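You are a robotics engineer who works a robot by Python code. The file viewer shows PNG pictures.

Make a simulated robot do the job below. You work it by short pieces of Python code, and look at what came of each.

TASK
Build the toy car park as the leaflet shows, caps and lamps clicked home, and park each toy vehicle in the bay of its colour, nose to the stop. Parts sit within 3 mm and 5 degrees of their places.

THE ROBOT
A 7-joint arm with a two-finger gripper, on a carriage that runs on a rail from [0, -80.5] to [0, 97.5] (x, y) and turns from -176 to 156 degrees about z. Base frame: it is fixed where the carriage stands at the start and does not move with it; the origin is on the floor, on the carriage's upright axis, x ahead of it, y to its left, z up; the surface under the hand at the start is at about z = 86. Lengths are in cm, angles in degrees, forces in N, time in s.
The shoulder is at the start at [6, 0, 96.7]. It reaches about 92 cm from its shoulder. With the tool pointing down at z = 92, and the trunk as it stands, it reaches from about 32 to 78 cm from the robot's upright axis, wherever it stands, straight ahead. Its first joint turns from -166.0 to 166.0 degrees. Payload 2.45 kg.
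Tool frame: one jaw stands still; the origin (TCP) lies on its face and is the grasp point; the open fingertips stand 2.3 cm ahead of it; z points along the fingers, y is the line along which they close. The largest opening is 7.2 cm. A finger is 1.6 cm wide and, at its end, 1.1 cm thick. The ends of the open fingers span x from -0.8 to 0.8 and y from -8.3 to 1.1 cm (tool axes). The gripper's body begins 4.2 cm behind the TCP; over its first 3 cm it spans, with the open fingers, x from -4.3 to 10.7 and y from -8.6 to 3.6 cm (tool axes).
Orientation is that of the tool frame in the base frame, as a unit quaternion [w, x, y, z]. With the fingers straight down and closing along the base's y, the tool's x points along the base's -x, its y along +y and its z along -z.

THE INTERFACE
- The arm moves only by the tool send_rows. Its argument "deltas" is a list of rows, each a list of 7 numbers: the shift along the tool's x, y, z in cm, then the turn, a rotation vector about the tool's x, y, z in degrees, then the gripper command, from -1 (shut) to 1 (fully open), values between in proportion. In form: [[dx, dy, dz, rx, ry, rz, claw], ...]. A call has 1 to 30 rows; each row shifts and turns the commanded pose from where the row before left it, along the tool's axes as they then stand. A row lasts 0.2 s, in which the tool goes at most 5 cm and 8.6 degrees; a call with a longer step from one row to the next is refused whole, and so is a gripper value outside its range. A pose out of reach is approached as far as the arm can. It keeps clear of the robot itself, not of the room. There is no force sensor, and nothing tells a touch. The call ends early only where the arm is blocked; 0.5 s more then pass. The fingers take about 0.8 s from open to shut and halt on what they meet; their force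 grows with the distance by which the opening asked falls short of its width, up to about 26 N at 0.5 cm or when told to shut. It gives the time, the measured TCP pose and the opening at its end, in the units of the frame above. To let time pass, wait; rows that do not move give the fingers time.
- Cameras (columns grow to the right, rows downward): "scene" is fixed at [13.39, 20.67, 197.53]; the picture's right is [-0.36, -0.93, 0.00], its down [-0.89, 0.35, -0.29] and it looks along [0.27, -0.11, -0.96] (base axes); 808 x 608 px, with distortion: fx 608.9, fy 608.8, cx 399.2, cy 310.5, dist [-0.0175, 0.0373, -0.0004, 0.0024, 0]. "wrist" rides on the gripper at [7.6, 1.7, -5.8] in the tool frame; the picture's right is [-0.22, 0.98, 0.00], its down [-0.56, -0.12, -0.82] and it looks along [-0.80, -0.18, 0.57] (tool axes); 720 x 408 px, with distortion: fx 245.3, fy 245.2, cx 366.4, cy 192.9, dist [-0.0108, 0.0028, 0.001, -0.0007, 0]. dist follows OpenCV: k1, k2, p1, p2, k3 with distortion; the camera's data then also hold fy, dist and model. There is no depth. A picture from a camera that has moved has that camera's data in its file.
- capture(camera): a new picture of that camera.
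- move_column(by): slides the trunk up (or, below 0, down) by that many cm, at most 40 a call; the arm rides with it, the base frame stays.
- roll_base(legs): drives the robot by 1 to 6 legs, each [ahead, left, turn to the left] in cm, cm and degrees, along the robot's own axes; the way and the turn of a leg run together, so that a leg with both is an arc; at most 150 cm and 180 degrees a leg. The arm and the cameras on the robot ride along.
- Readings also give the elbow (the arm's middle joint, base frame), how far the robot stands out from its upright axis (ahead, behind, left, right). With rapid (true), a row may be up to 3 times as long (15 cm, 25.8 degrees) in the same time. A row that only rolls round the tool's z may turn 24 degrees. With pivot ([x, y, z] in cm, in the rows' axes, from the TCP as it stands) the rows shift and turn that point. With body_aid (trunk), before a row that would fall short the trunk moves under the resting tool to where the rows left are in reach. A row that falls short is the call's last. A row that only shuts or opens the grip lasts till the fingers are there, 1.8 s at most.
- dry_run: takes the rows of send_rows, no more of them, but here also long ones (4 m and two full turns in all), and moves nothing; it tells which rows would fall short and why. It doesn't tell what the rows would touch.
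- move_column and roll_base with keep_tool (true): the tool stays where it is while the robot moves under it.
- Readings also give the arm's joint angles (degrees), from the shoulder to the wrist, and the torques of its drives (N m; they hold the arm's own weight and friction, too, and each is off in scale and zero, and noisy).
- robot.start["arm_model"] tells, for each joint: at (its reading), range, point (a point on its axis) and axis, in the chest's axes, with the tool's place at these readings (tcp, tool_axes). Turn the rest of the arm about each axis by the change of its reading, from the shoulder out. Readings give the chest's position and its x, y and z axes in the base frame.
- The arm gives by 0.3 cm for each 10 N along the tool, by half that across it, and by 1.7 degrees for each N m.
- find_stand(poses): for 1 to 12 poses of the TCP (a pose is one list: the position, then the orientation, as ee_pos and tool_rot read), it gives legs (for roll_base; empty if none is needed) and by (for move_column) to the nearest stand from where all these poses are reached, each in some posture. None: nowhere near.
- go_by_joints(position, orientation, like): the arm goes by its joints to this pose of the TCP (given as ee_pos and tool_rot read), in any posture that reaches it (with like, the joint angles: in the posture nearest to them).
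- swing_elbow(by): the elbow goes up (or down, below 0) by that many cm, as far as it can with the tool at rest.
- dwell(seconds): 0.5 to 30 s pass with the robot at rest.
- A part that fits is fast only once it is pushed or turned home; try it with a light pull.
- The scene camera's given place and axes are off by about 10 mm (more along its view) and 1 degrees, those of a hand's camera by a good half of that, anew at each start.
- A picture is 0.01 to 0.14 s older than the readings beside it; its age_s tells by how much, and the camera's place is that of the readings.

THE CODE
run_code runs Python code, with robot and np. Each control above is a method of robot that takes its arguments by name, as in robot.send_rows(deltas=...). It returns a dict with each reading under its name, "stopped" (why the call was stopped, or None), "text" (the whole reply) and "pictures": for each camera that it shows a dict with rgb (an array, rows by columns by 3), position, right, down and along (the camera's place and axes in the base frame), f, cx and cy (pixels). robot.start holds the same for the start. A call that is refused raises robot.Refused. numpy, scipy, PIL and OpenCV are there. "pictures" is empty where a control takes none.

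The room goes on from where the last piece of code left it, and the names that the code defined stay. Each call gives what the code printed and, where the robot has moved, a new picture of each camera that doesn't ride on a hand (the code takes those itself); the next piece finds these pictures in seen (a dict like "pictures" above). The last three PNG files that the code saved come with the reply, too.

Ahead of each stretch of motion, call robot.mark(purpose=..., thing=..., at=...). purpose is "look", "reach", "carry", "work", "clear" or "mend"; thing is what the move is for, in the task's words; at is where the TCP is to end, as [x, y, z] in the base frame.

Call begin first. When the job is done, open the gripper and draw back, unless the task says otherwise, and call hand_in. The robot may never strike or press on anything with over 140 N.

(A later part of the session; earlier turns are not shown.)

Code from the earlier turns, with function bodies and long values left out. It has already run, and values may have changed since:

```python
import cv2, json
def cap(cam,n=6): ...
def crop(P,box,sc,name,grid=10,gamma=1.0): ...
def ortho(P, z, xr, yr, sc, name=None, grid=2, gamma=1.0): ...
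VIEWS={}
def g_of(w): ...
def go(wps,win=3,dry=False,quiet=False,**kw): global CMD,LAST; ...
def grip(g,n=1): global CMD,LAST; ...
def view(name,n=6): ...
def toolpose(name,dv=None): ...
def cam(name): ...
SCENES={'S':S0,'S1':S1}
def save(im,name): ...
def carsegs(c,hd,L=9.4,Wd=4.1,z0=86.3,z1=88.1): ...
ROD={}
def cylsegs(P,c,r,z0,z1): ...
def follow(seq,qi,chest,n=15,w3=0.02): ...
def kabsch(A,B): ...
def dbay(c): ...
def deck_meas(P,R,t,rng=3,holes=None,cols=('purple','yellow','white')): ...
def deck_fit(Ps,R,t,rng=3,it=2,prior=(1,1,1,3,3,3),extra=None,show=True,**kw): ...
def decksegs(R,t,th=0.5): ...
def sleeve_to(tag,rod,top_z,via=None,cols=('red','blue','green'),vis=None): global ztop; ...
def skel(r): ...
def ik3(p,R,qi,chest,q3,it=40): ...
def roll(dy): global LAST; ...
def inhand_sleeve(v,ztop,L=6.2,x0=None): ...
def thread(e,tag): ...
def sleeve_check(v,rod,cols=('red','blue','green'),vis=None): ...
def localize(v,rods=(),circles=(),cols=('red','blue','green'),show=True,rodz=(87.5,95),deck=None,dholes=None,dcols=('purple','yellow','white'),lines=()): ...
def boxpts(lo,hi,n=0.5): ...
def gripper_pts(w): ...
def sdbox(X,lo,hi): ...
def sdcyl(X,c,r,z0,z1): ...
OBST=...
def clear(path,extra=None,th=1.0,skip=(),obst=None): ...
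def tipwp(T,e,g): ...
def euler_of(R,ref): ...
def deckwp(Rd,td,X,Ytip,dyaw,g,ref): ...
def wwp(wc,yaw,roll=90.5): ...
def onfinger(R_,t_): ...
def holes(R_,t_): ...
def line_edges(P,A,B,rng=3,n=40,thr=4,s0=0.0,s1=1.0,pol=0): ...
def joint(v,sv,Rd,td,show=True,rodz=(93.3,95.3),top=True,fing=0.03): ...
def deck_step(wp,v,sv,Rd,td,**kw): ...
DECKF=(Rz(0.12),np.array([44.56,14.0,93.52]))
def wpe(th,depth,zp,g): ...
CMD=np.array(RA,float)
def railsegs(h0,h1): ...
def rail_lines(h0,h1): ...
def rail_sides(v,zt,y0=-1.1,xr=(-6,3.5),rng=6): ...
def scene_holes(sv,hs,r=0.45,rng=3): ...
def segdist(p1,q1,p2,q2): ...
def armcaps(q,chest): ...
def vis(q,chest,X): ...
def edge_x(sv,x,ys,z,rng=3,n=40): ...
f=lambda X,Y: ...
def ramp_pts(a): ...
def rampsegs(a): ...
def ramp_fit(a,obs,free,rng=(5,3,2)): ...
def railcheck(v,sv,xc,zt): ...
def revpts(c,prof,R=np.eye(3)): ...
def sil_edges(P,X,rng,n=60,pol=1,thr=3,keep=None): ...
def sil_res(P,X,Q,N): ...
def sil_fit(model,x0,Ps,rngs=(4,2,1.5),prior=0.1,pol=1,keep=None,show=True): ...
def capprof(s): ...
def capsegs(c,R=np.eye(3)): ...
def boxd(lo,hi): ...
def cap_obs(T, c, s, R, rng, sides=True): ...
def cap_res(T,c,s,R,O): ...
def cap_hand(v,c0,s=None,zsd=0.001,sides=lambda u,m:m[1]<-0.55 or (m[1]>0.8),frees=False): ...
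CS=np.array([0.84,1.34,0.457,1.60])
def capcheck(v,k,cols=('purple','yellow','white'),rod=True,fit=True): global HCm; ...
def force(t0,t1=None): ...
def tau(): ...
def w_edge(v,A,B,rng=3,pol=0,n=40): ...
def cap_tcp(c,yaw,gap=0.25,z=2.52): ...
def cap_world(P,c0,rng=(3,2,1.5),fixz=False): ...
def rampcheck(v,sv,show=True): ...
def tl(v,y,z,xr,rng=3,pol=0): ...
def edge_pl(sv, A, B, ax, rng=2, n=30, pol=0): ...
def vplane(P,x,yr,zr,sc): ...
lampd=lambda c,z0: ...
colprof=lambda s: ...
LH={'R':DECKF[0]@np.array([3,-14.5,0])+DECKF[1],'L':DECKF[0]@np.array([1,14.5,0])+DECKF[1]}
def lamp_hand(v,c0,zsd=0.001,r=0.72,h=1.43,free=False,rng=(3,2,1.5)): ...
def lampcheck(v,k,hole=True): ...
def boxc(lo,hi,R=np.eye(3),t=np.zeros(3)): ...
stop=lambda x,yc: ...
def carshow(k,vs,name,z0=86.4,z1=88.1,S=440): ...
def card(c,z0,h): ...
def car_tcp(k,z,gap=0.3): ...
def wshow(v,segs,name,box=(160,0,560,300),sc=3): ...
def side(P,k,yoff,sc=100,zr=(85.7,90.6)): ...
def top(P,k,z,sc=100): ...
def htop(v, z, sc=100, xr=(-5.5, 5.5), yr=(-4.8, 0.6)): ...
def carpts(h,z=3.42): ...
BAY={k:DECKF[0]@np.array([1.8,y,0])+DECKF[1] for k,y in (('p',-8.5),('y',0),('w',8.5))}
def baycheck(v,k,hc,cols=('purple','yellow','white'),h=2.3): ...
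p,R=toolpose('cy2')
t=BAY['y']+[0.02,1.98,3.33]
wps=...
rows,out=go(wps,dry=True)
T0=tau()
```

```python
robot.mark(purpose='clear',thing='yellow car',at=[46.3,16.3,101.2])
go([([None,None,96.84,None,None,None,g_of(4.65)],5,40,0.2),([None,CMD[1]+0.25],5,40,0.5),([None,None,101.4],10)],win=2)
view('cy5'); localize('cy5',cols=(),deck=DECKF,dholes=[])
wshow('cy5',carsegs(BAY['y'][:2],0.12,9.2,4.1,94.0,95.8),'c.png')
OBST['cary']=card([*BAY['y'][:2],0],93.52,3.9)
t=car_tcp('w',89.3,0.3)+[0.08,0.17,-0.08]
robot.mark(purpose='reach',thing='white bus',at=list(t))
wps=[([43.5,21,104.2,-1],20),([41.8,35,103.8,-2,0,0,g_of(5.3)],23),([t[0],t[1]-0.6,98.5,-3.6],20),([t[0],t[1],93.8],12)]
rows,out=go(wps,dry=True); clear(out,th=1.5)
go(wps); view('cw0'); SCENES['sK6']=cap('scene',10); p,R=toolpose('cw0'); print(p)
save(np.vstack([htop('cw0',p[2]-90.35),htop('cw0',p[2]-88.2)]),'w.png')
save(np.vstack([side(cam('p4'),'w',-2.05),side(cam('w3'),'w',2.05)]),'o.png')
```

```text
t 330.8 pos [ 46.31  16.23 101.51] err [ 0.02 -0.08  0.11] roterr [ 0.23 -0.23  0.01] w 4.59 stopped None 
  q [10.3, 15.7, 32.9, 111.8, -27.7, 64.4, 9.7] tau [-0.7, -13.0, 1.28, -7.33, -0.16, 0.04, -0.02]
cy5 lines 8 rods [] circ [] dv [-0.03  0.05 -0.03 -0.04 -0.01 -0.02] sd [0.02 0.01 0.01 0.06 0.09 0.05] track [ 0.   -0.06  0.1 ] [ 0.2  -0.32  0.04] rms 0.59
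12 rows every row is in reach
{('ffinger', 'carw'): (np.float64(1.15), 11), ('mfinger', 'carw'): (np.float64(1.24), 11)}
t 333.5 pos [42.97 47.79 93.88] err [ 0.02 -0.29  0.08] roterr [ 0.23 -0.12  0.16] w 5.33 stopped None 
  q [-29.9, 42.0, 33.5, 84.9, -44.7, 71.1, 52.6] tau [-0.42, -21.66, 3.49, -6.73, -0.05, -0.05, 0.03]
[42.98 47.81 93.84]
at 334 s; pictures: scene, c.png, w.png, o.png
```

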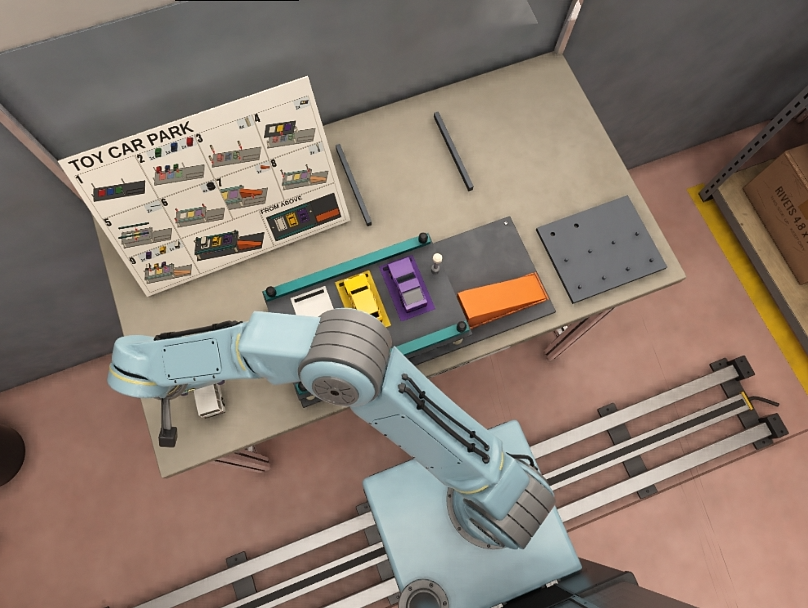

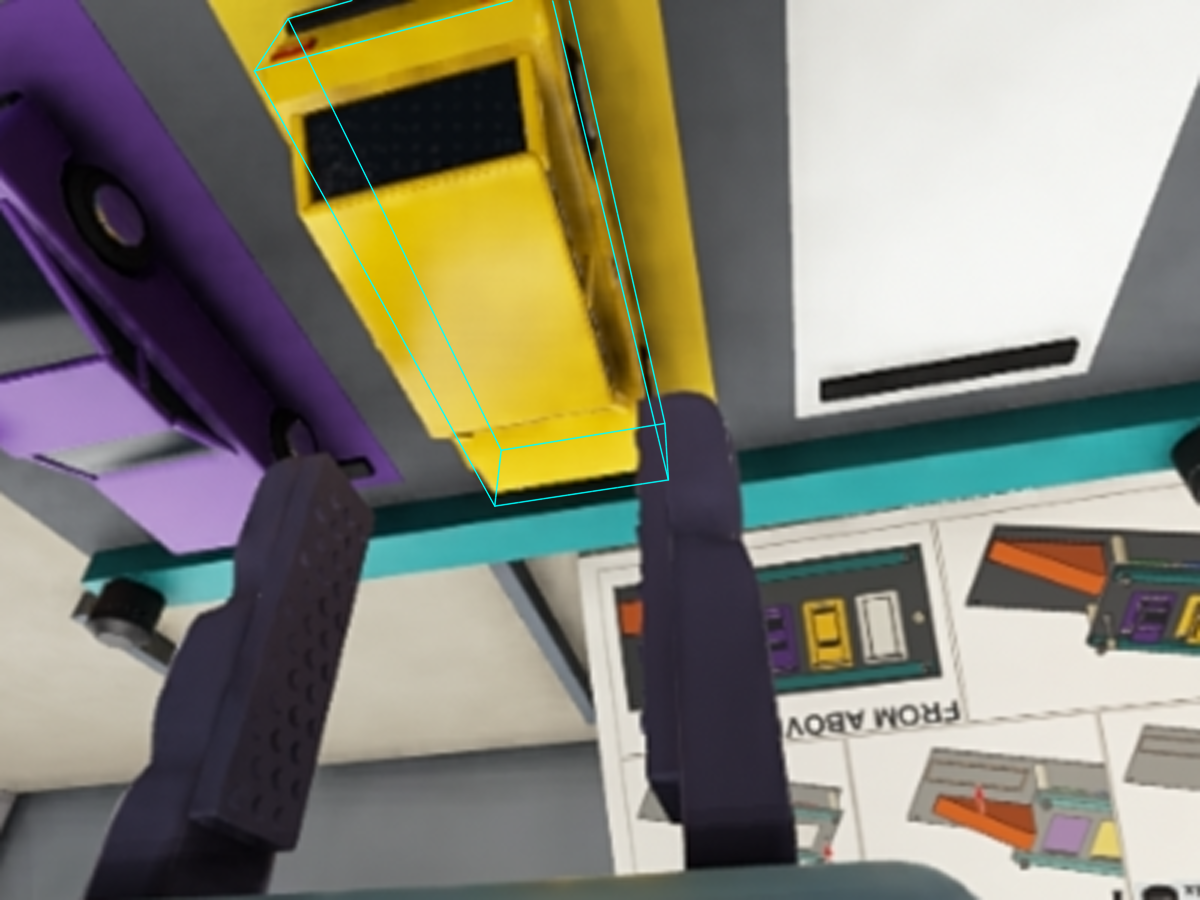

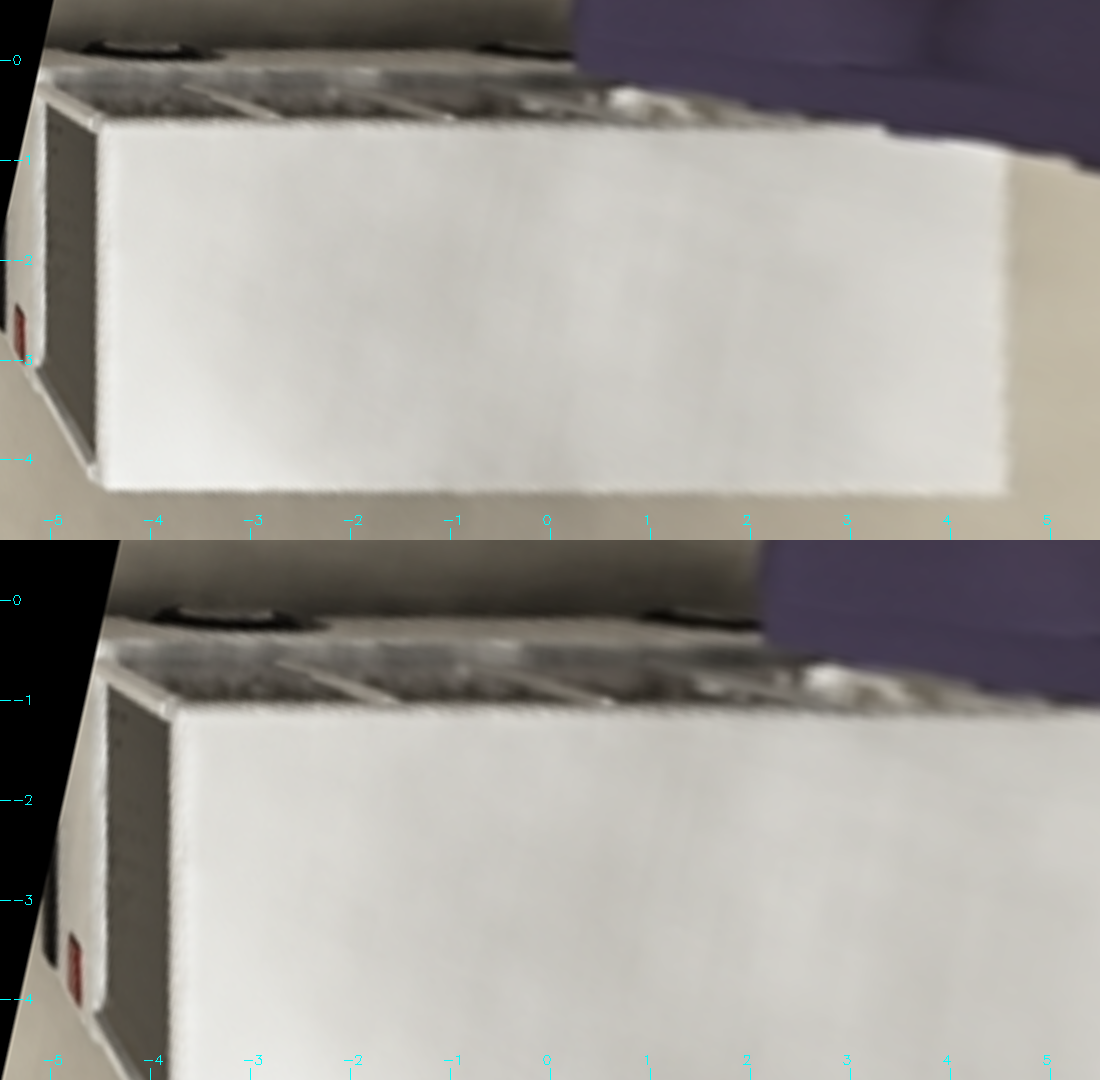

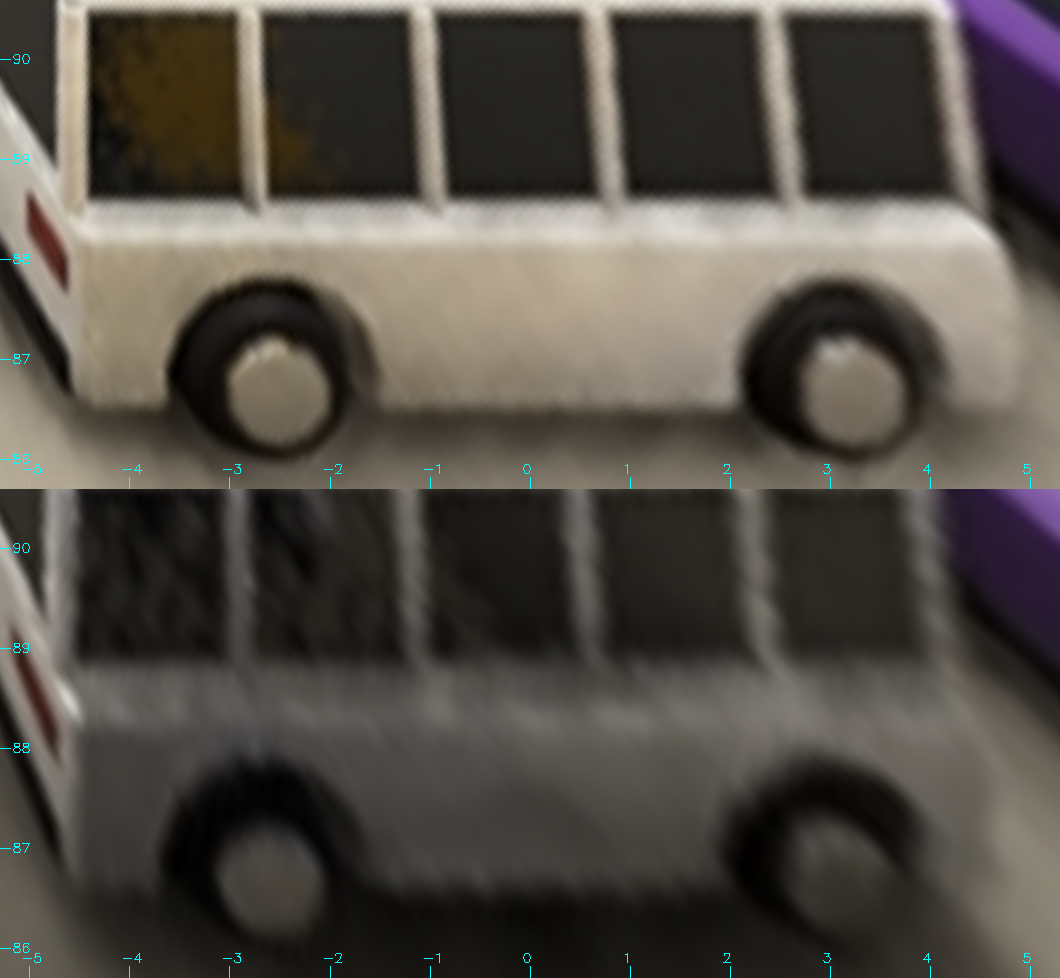

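```python
go([([t[0]+0.02,t[1]-0.1,t[2],-3.8],7)],win=2)
view('cw1'); grip(-1); view('cw2'); p,R=toolpose('cw2'); print(p)
save(np.vstack([htop('cw2',p[2]-86.45),htop('cy2',89.3-86.45)]),'w.png')
```

```text
t 334.8 pos [42.91 47.89 89.35] err [-0.06 -0.09  0.13] roterr [ 0.11 -0.    0.13] w 5.33 stopped None 
  q [-30.7, 45.0, 31.9, 87.5, -44.6, 64.6, 56.7] tau [-0.47, -22.62, 3.5, -6.48, -0.11, 0.01, 0.04]
t 335.8 pos [42.91 47.87 89.38] err [-0.06 -0.11  0.16] roterr [ 0.11 -0.    0.13] w 4.01 stopped None 
  q [-30.7, 45.0, 31.9, 87.5, -44.6, 64.6, 56.7] tau [-0.59, -22.29, 3.51, -6.65, -0.09, -0.04, 0.03]
[42.95 47.91 89.43]
at 336 s; pictures: scene, w.png
```

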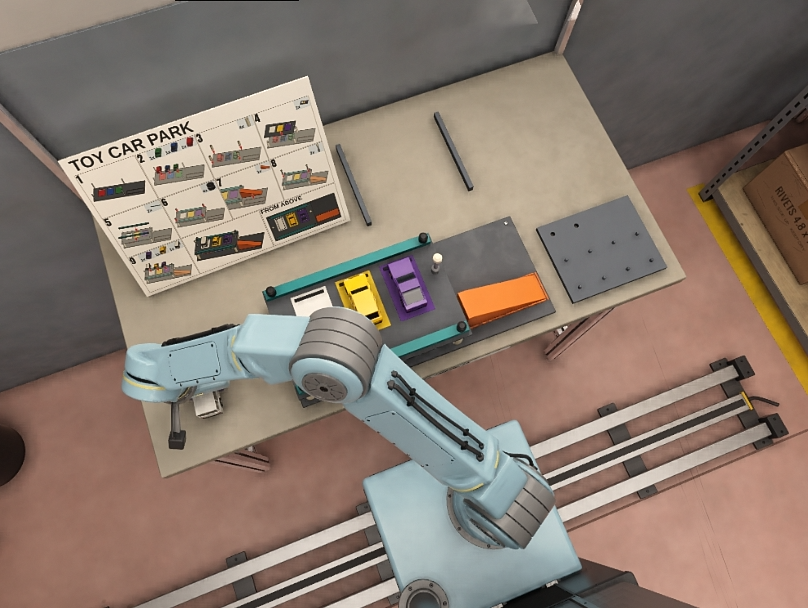

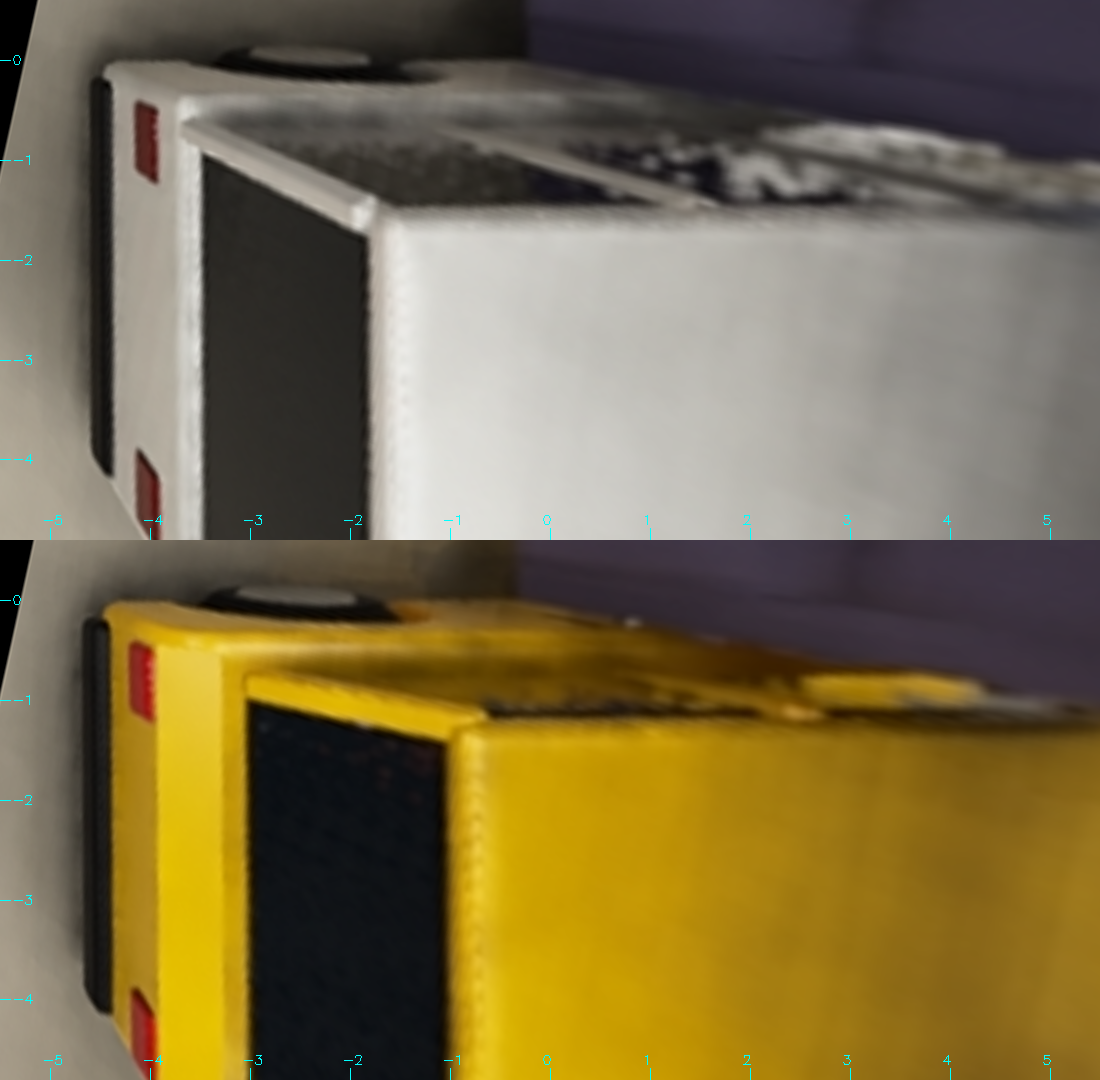

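```python
OBST.pop('carw')
t=BAY['w']+[-0.05,2.0,3.47]
robot.mark(purpose='carry',thing='white bus into the white bay',at=list(t))
wps=[([None,None,93],12),([43.3,43.5,102,-3],20),([44.5,35,105.8,-1.5],20),([46.0,25.6,105.6,0],20),([t[0]-0.03,t[1]-0.1,101.5,0.1],14),([t[0]-0.03,t[1]+0.08,97.6],8)]
rows,out=go(wps,dry=True); clear(out[3:],carpts(4.55,3.47),th=1.5)
go(wps); T0=tau()
view('cw3'); baycheck('cw3','w',[-0.05,-2.0,3.47])
```

```text
15 rows every row is in reach
{('car', 'deck'): (np.float64(0.61), 11)}
t 339.1 pos [46.34 24.51 97.62] err [ 0.08 -0.07  0.02] roterr [ 0.23 -0.11 -0.1 ] w 4.01 stopped None 
  q [0.4, 23.6, 35.5, 109.5, -33.3, 60.7, 27.0] tau [-0.85, -16.08, 1.86, -7.23, -0.17, 0.0, 0.03]
cw3 lines 6 rods [] circ [] dv [-0.08 -0.03 -0.02  0.06 -0.   -0.09] sd [0.01 0.02 0.04 0.09 0.1  0.06] track [ 0.   -0.14 -0.02] [ 0.3  -0.14 -0.24] rms 0.52
TCP [46.27 24.44 97.58] car [46.32 22.46 94.1 ] off bay [-0.02 -0.04  0.58] yaw -0.14
at 339 s; pictures: scene, w.png
```

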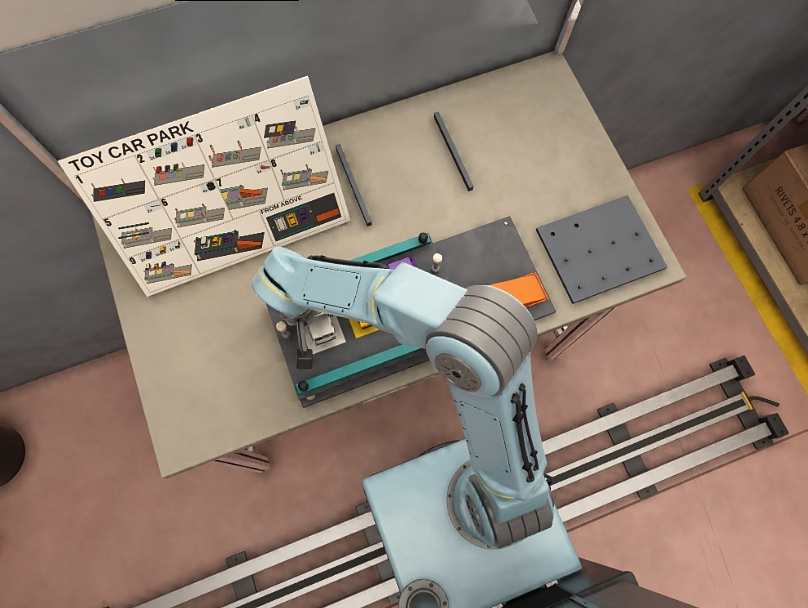

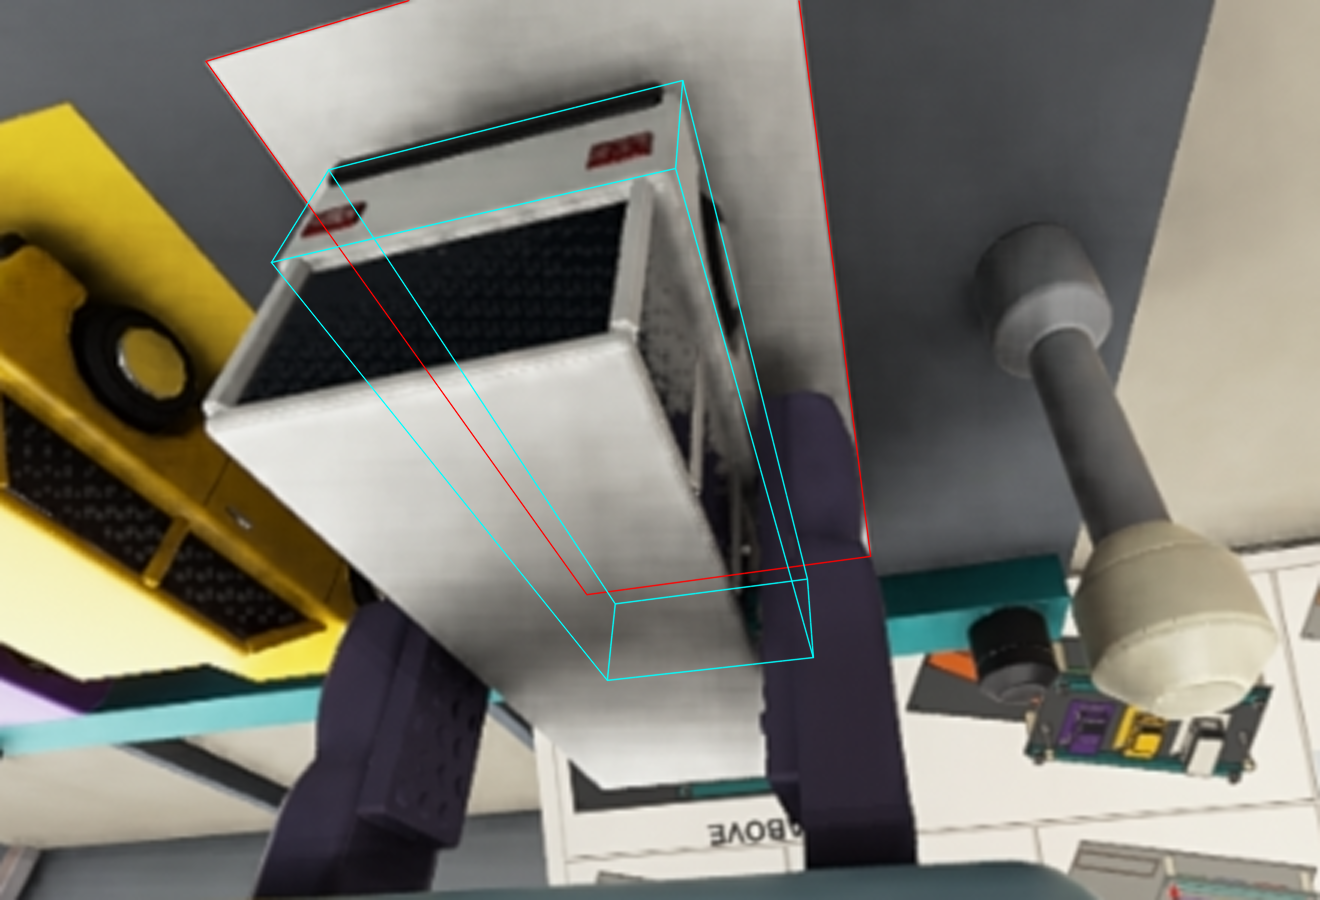

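```python
go([([CMD[0]+0.02,CMD[1]+0.04,96.94,0.25],2)],win=2); force(T0)
view('cw4'); c=baycheck('cw4','w',[-0.05,-2.0,3.47])
```

```text
t 340.0 pos [46.33 24.56 97.07] err [ 0.05 -0.06  0.13] roterr [ 0.46 -0.11  0.21] w 4.01 stopped None 
  q [0.1, 24.2, 35.3, 109.8, -33.5, 59.8, 27.3] tau [-0.48, -15.37, 1.95, -6.84, -0.16, 0.0, 0.06]
force on hand [ 0.  -0.   1.5] Fz only 1.5 dtau [0.37 0.71 0.09 0.39 0.01 0.   0.03]
cw4 lines 5 rods [] circ [] dv [-0.03  0.03 -0.02  0.01 -0.    0.  ] sd [0.01 0.03 0.04 0.09 0.1  0.05] track [ 0.02 -0.09  0.09] [ 0.37 -0.18  0.11] rms 0.24
TCP [46.3  24.53 97.03] car [46.37 22.55 93.54] off bay [0.03 0.05 0.02] yaw 0.36
at 340 s; pictures: scene, w.png
```

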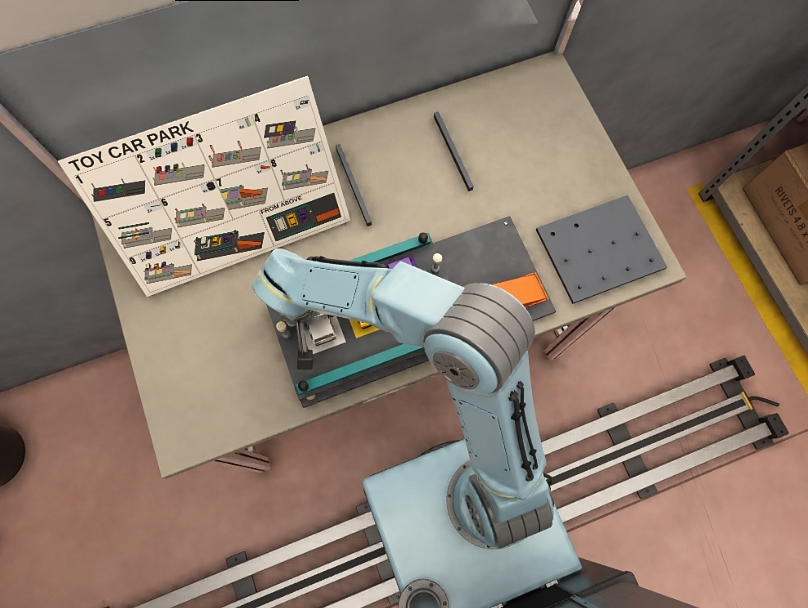

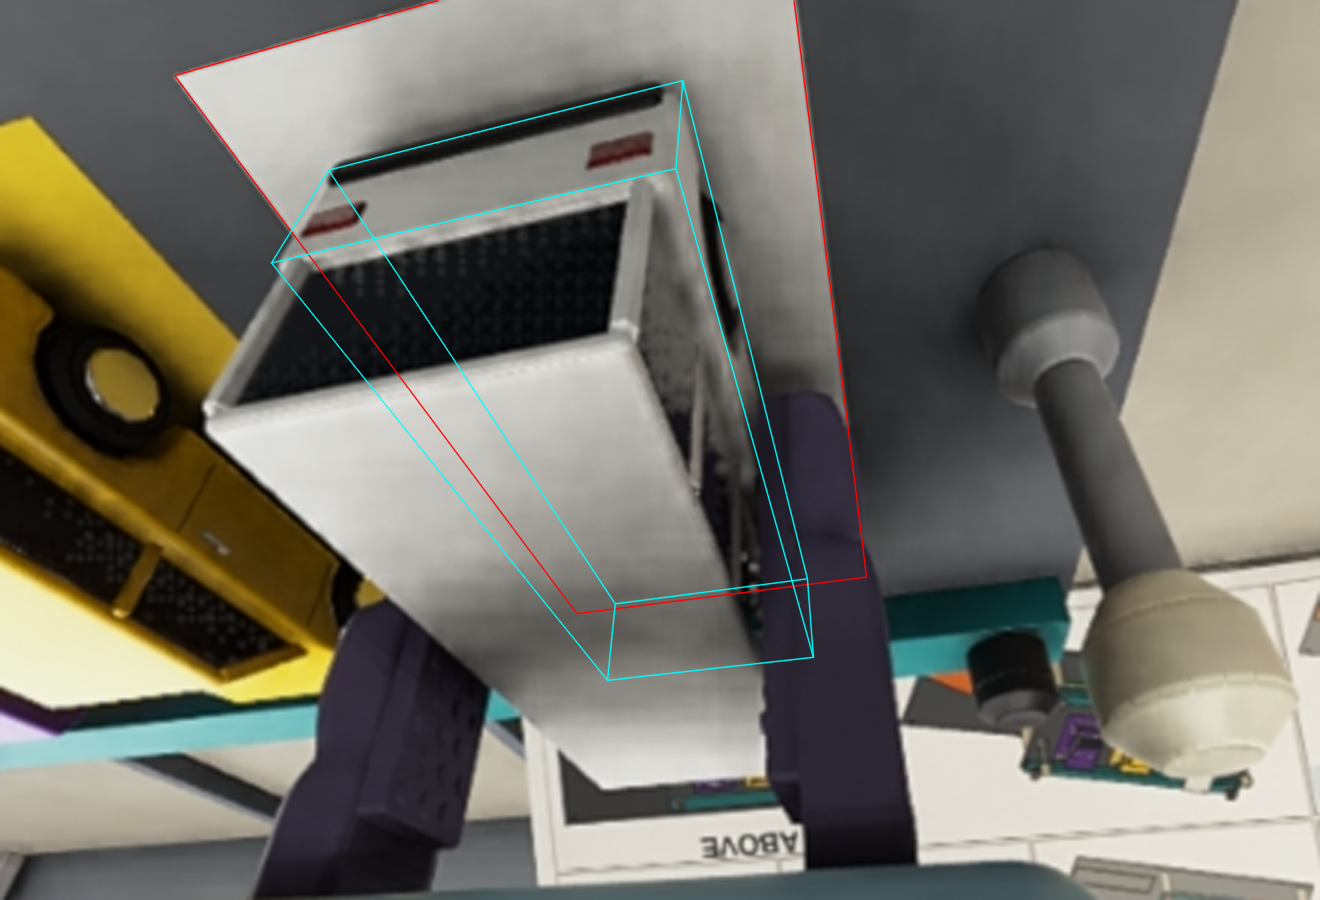

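```python
OBST['carw']=card([*BAY['w'][:2],0],93.52,4.6)
robot.mark(purpose='clear',thing='white bus',at=[38,-16,113])
go([([None,None,96.98,None,None,None,g_of(4.65)],5,40,0.2),([None,CMD[1]+0.25],5,40,0.5),([None,None,102.5],10)],win=2)
view('cw5')
wps=[([45,22,108,0],18),([38,-16,113,0,0,0,1.0],22)]
rows,out=go(wps,dry=True); clear(out,th=1.5)
go(wps)
SCENES['sF']=cap('scene',16); view('fin')
save(cv2.resize(VIEWS['fin']['rgb'],None,fx=2,fy=2,interpolation=cv2.INTER_CUBIC),'w.png')
save(crop(SCENES['sF'],(245,200,575,420),4,None,grid=0),'c.png')
```

```text
t 342.2 pos [ 46.29  24.73 102.63] err [ 0.01 -0.14  0.13] roterr [ 0.46 -0.23  0.21] w 4.63 stopped None 
  q [0.9, 20.1, 36.3, 104.4, -32.8, 70.0, 20.8] tau [-0.47, -13.97, 1.83, -7.37, -0.14, 0.0, 0.02]
13 rows every row is in reach
{}
t 345.3 pos [ 38.1  -16.18 112.91] err [ 0.1  -0.18 -0.09] roterr [ 0.23 -0.23  0.23] w 7.19 stopped None 
  q [39.6, 2.8, 7.8, 104.7, -25.2, 86.2, -57.2] tau [-1.19, -10.77, -0.32, -8.12, -0.31, -0.28, 0.08]
at 345 s; pictures: scene, w.png, c.png
```

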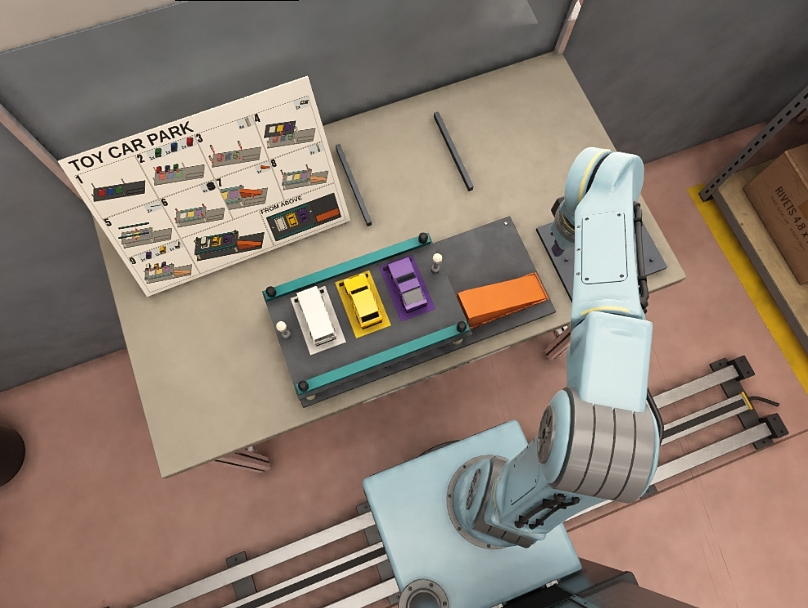

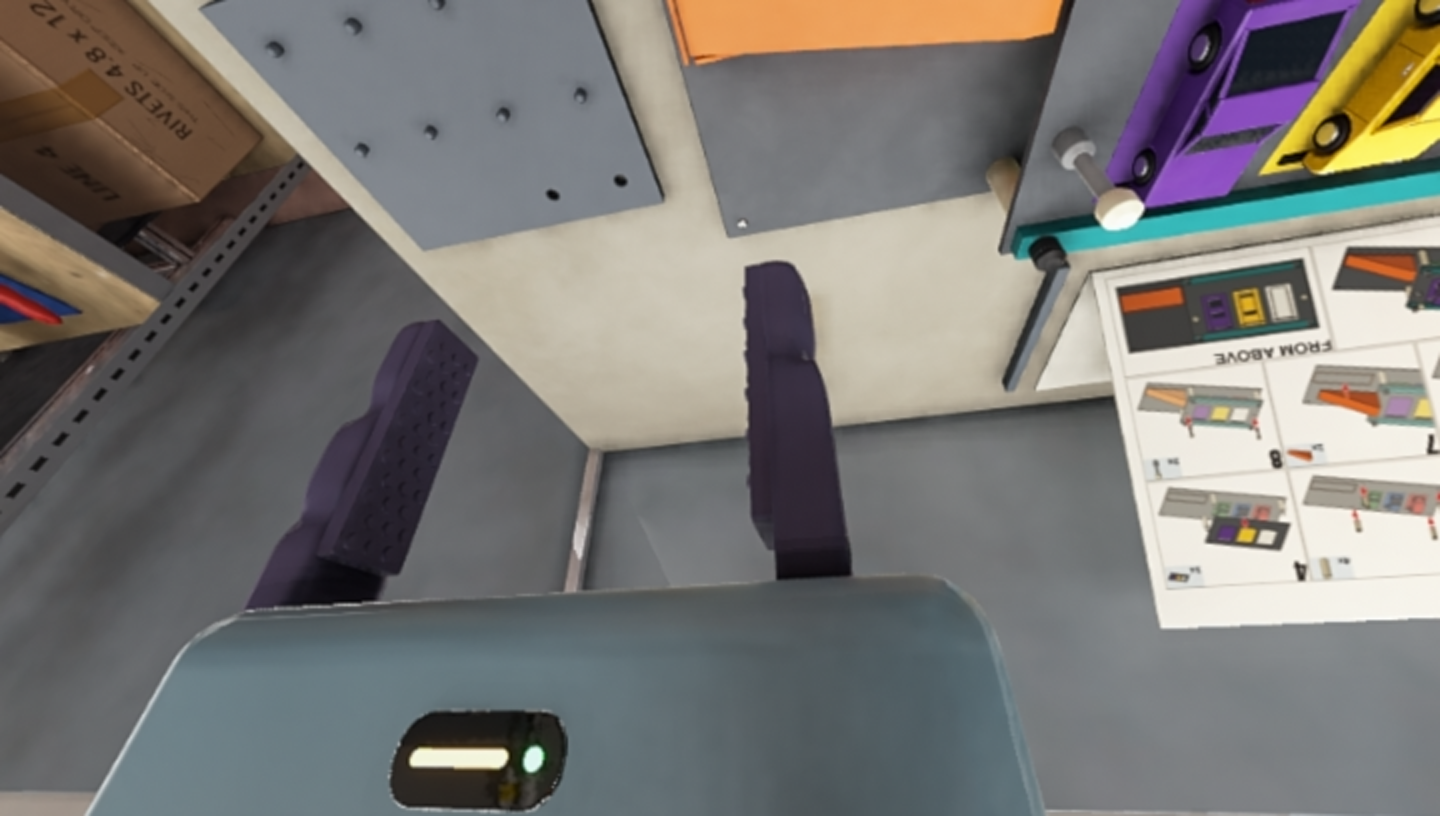

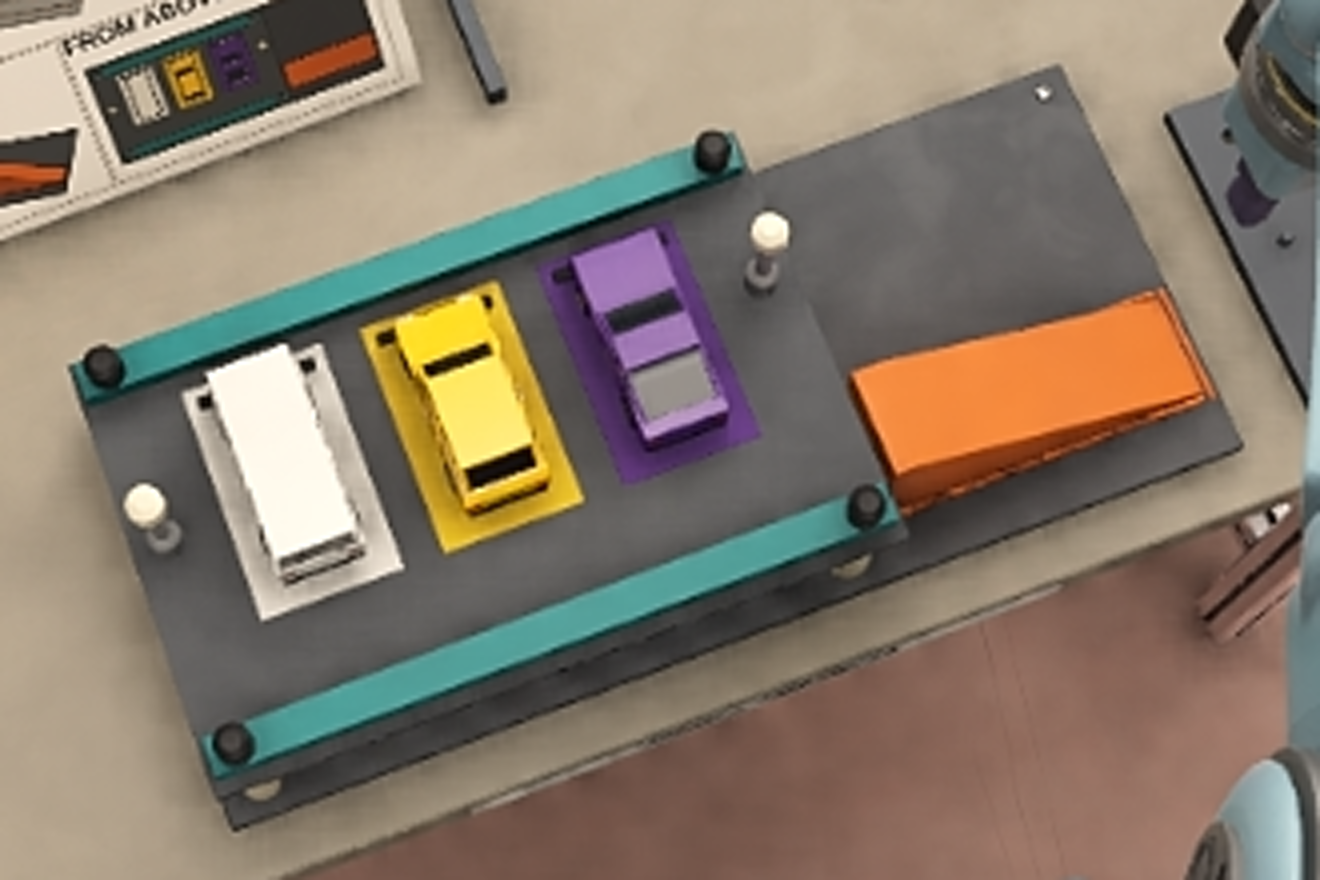

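```python
P=cam('sF')
def mark_bays(im,z,xr,yr,sc):
    for k in BAY:
        c=BAY[k]-[0.05,0,0]; 
        f=lambda x,y:(int((yr[1]-y)*sc),int((xr[1]-x)*sc))
        cv2.rectangle(im,f(c[0]+4.6,c[1]+2.03),f(c[0]-4.6,c[1]-2.03),(0,255,255),1)
    return im
ims=[mark_bays(ortho(P,z,(39,54),(1,27),50,None,grid=1),z,(39,54),(1,27),50) for z in (95.75,98.0)]
save(np.vstack(ims),'o.png')
for k in ROD:
    print(k,ROD[k],sil_fit(lambda x:revpts(np.r_[x,94.78],capprof(CS)),ROD[k],[P],rngs=(2,1.5,1.5),show=False).round(2))
hp=[(0.45,5.0),(0.77,5.5),(0.77,6.27),(0.42,6.72)]
for k in LH:
    print(k,LH[k],'head',sil_fit(lambda x:revpts(np.r_[x,93.52],hp),LH[k][:2],[P],rngs=(2,1.5,1.5),show=False,pol=-1).round(2))
ims=[cv2.resize(VIEWS[v]['rgb'],None,fx=1,fy=1) for v in ('cy1','cw1','d12','cp0')]
save(np.vstack([np.hstack(ims[:2]),np.hstack(ims[2:])]),'w.png')
S_=ortho(cam('S'),85.92,(30,90),(-48,58),12,None,grid=10); F_=ortho(P,85.92,(30,90),(-48,58),12,None,grid=10); save(np.vstack([S_,F_]),'c.png')
```

```text
NR [35.6  -0.52] [35.61 -0.52]
FR [53.59 -0.49] [53.58 -0.48]
FL [53.51 28.52] [53.53 28.5 ]
NL [35.53 28.5 ] [35.54 28.47]
R [47.59 -0.49 93.52] head [47.65 -0.6 ]
L [45.53 28.5  93.52] head [45.58 28.47]
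at 345 s; pictures: o.png, w.png, c.png
```

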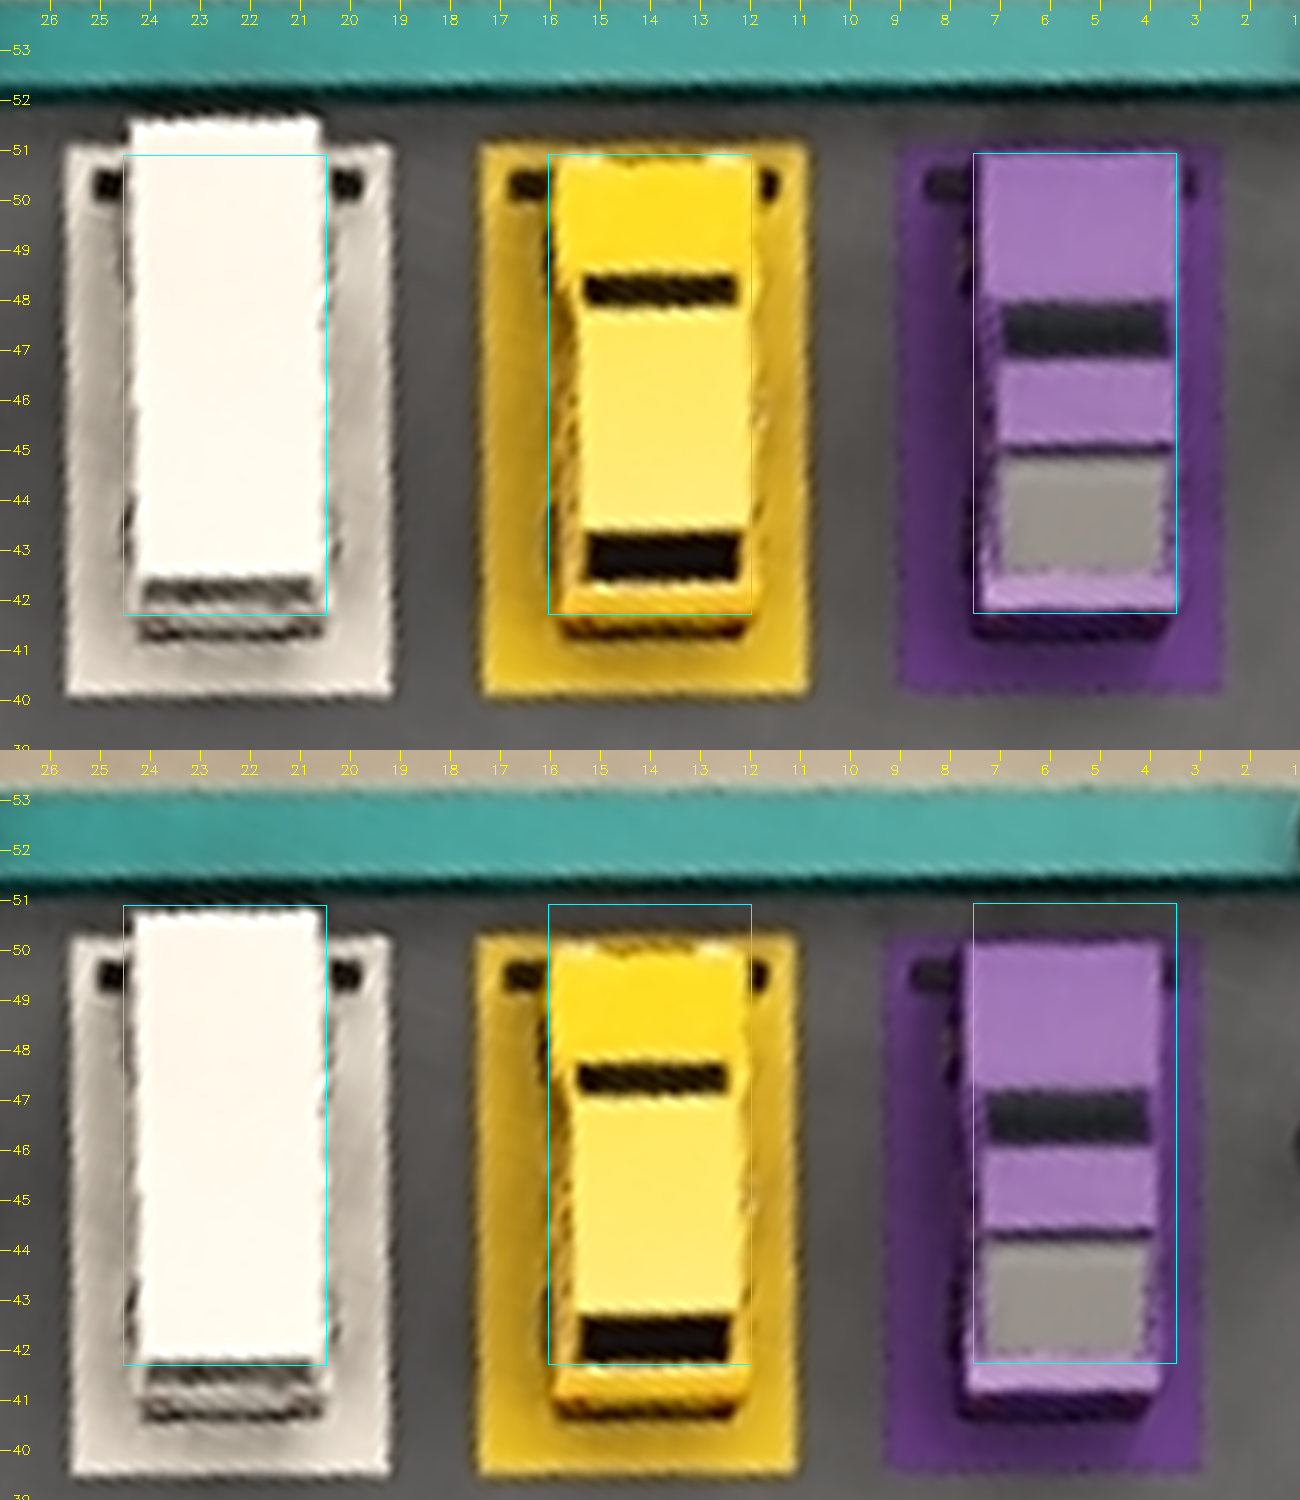

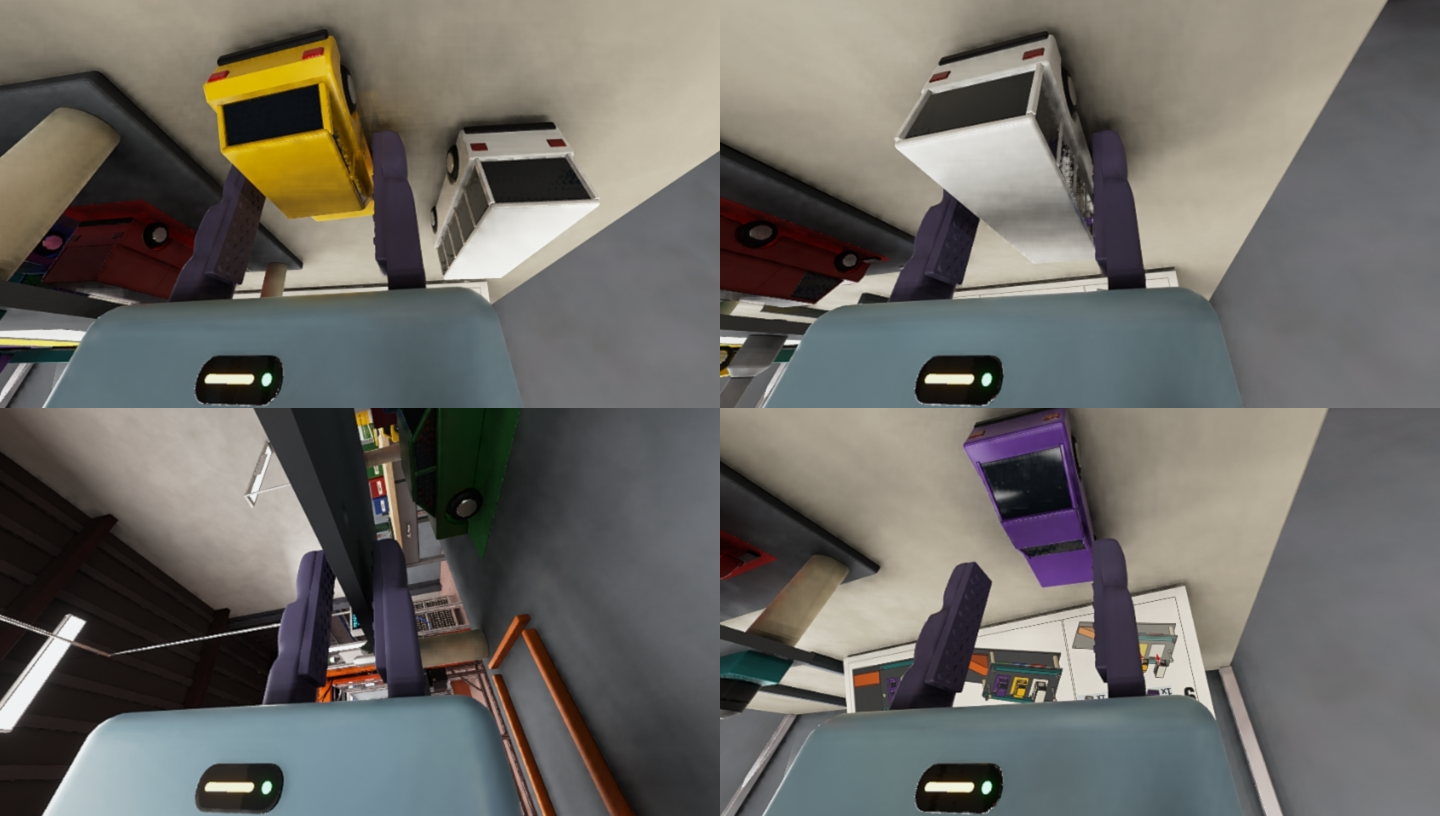

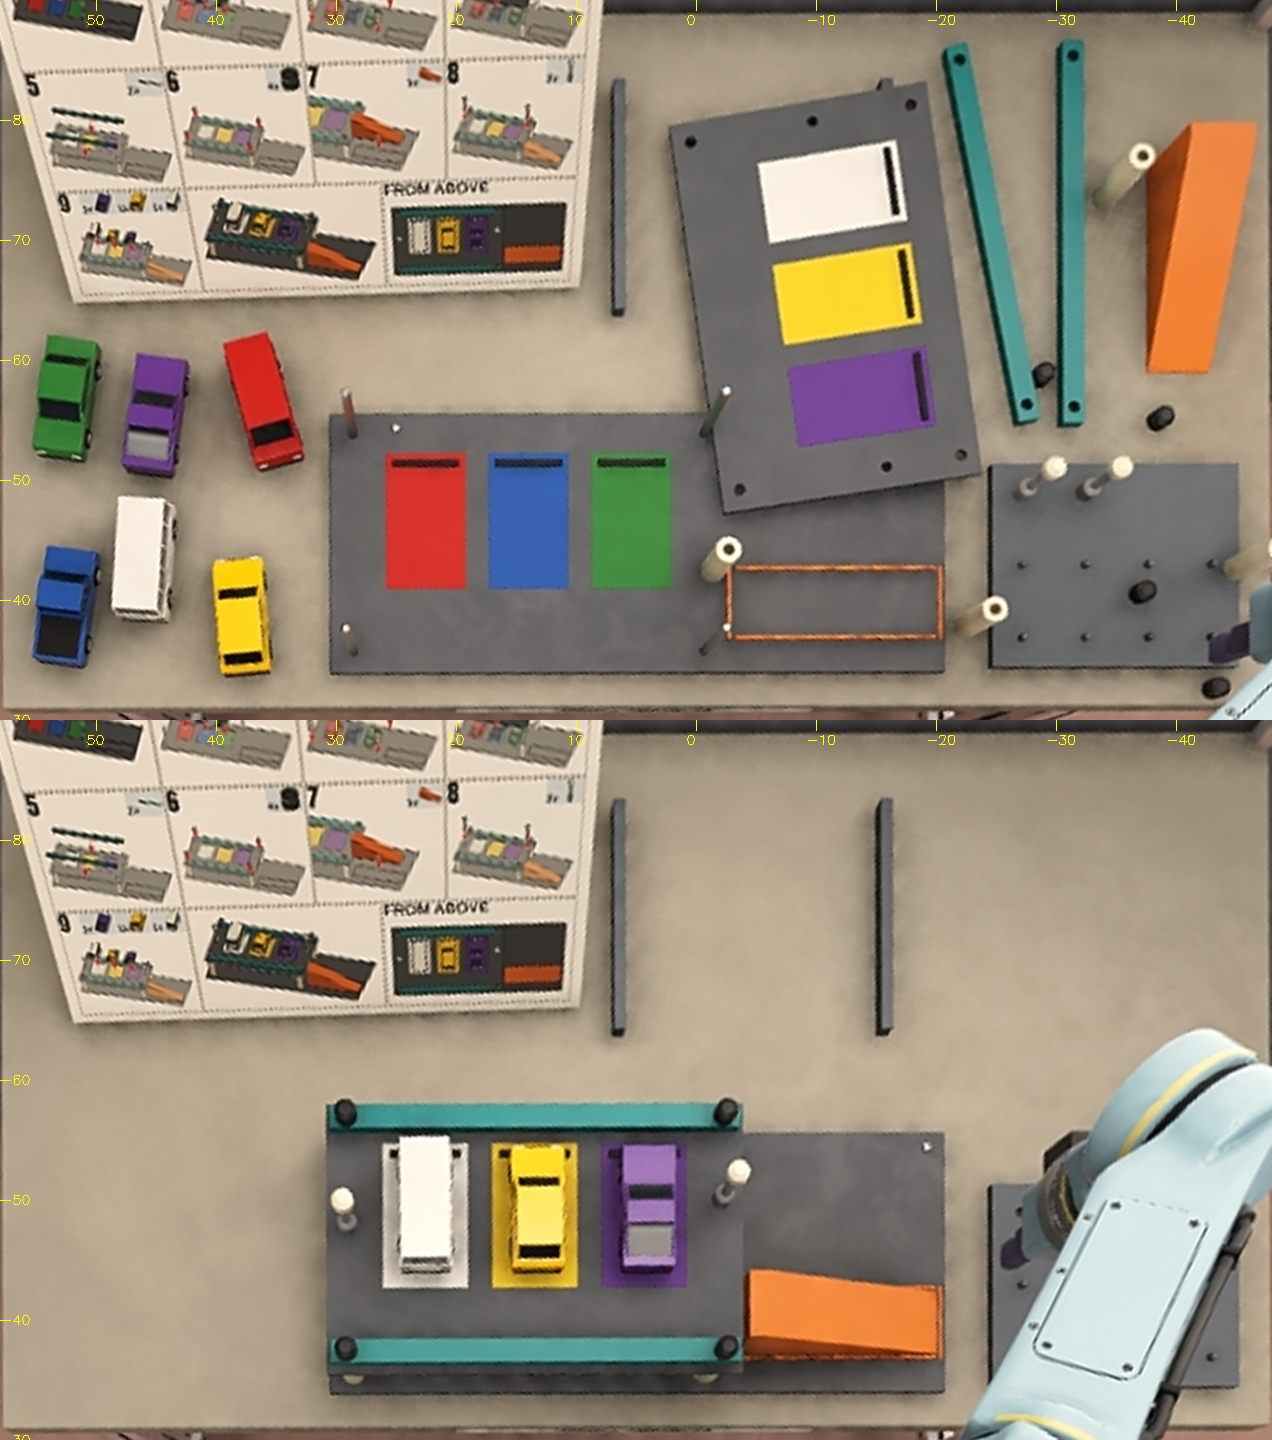

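```python
from PIL import Image
r = robot.capture(camera="scene")
im = Image.fromarray(r["pictures"]["scene"]["rgb"])
im.resize((im.width*2, im.height*2), Image.LANCZOS).save("final_scene.png")
r2 = robot.capture(camera="wrist")
im2 = Image.fromarray(r2["pictures"]["wrist"]["rgb"])
im2.resize((im2.width*2, im2.height*2), Image.LANCZOS).save("final_wrist.png")
print(r["text"][:800])
```

```text
taken
at 345 s; pictures: final_scene.png, final_wrist.png
```

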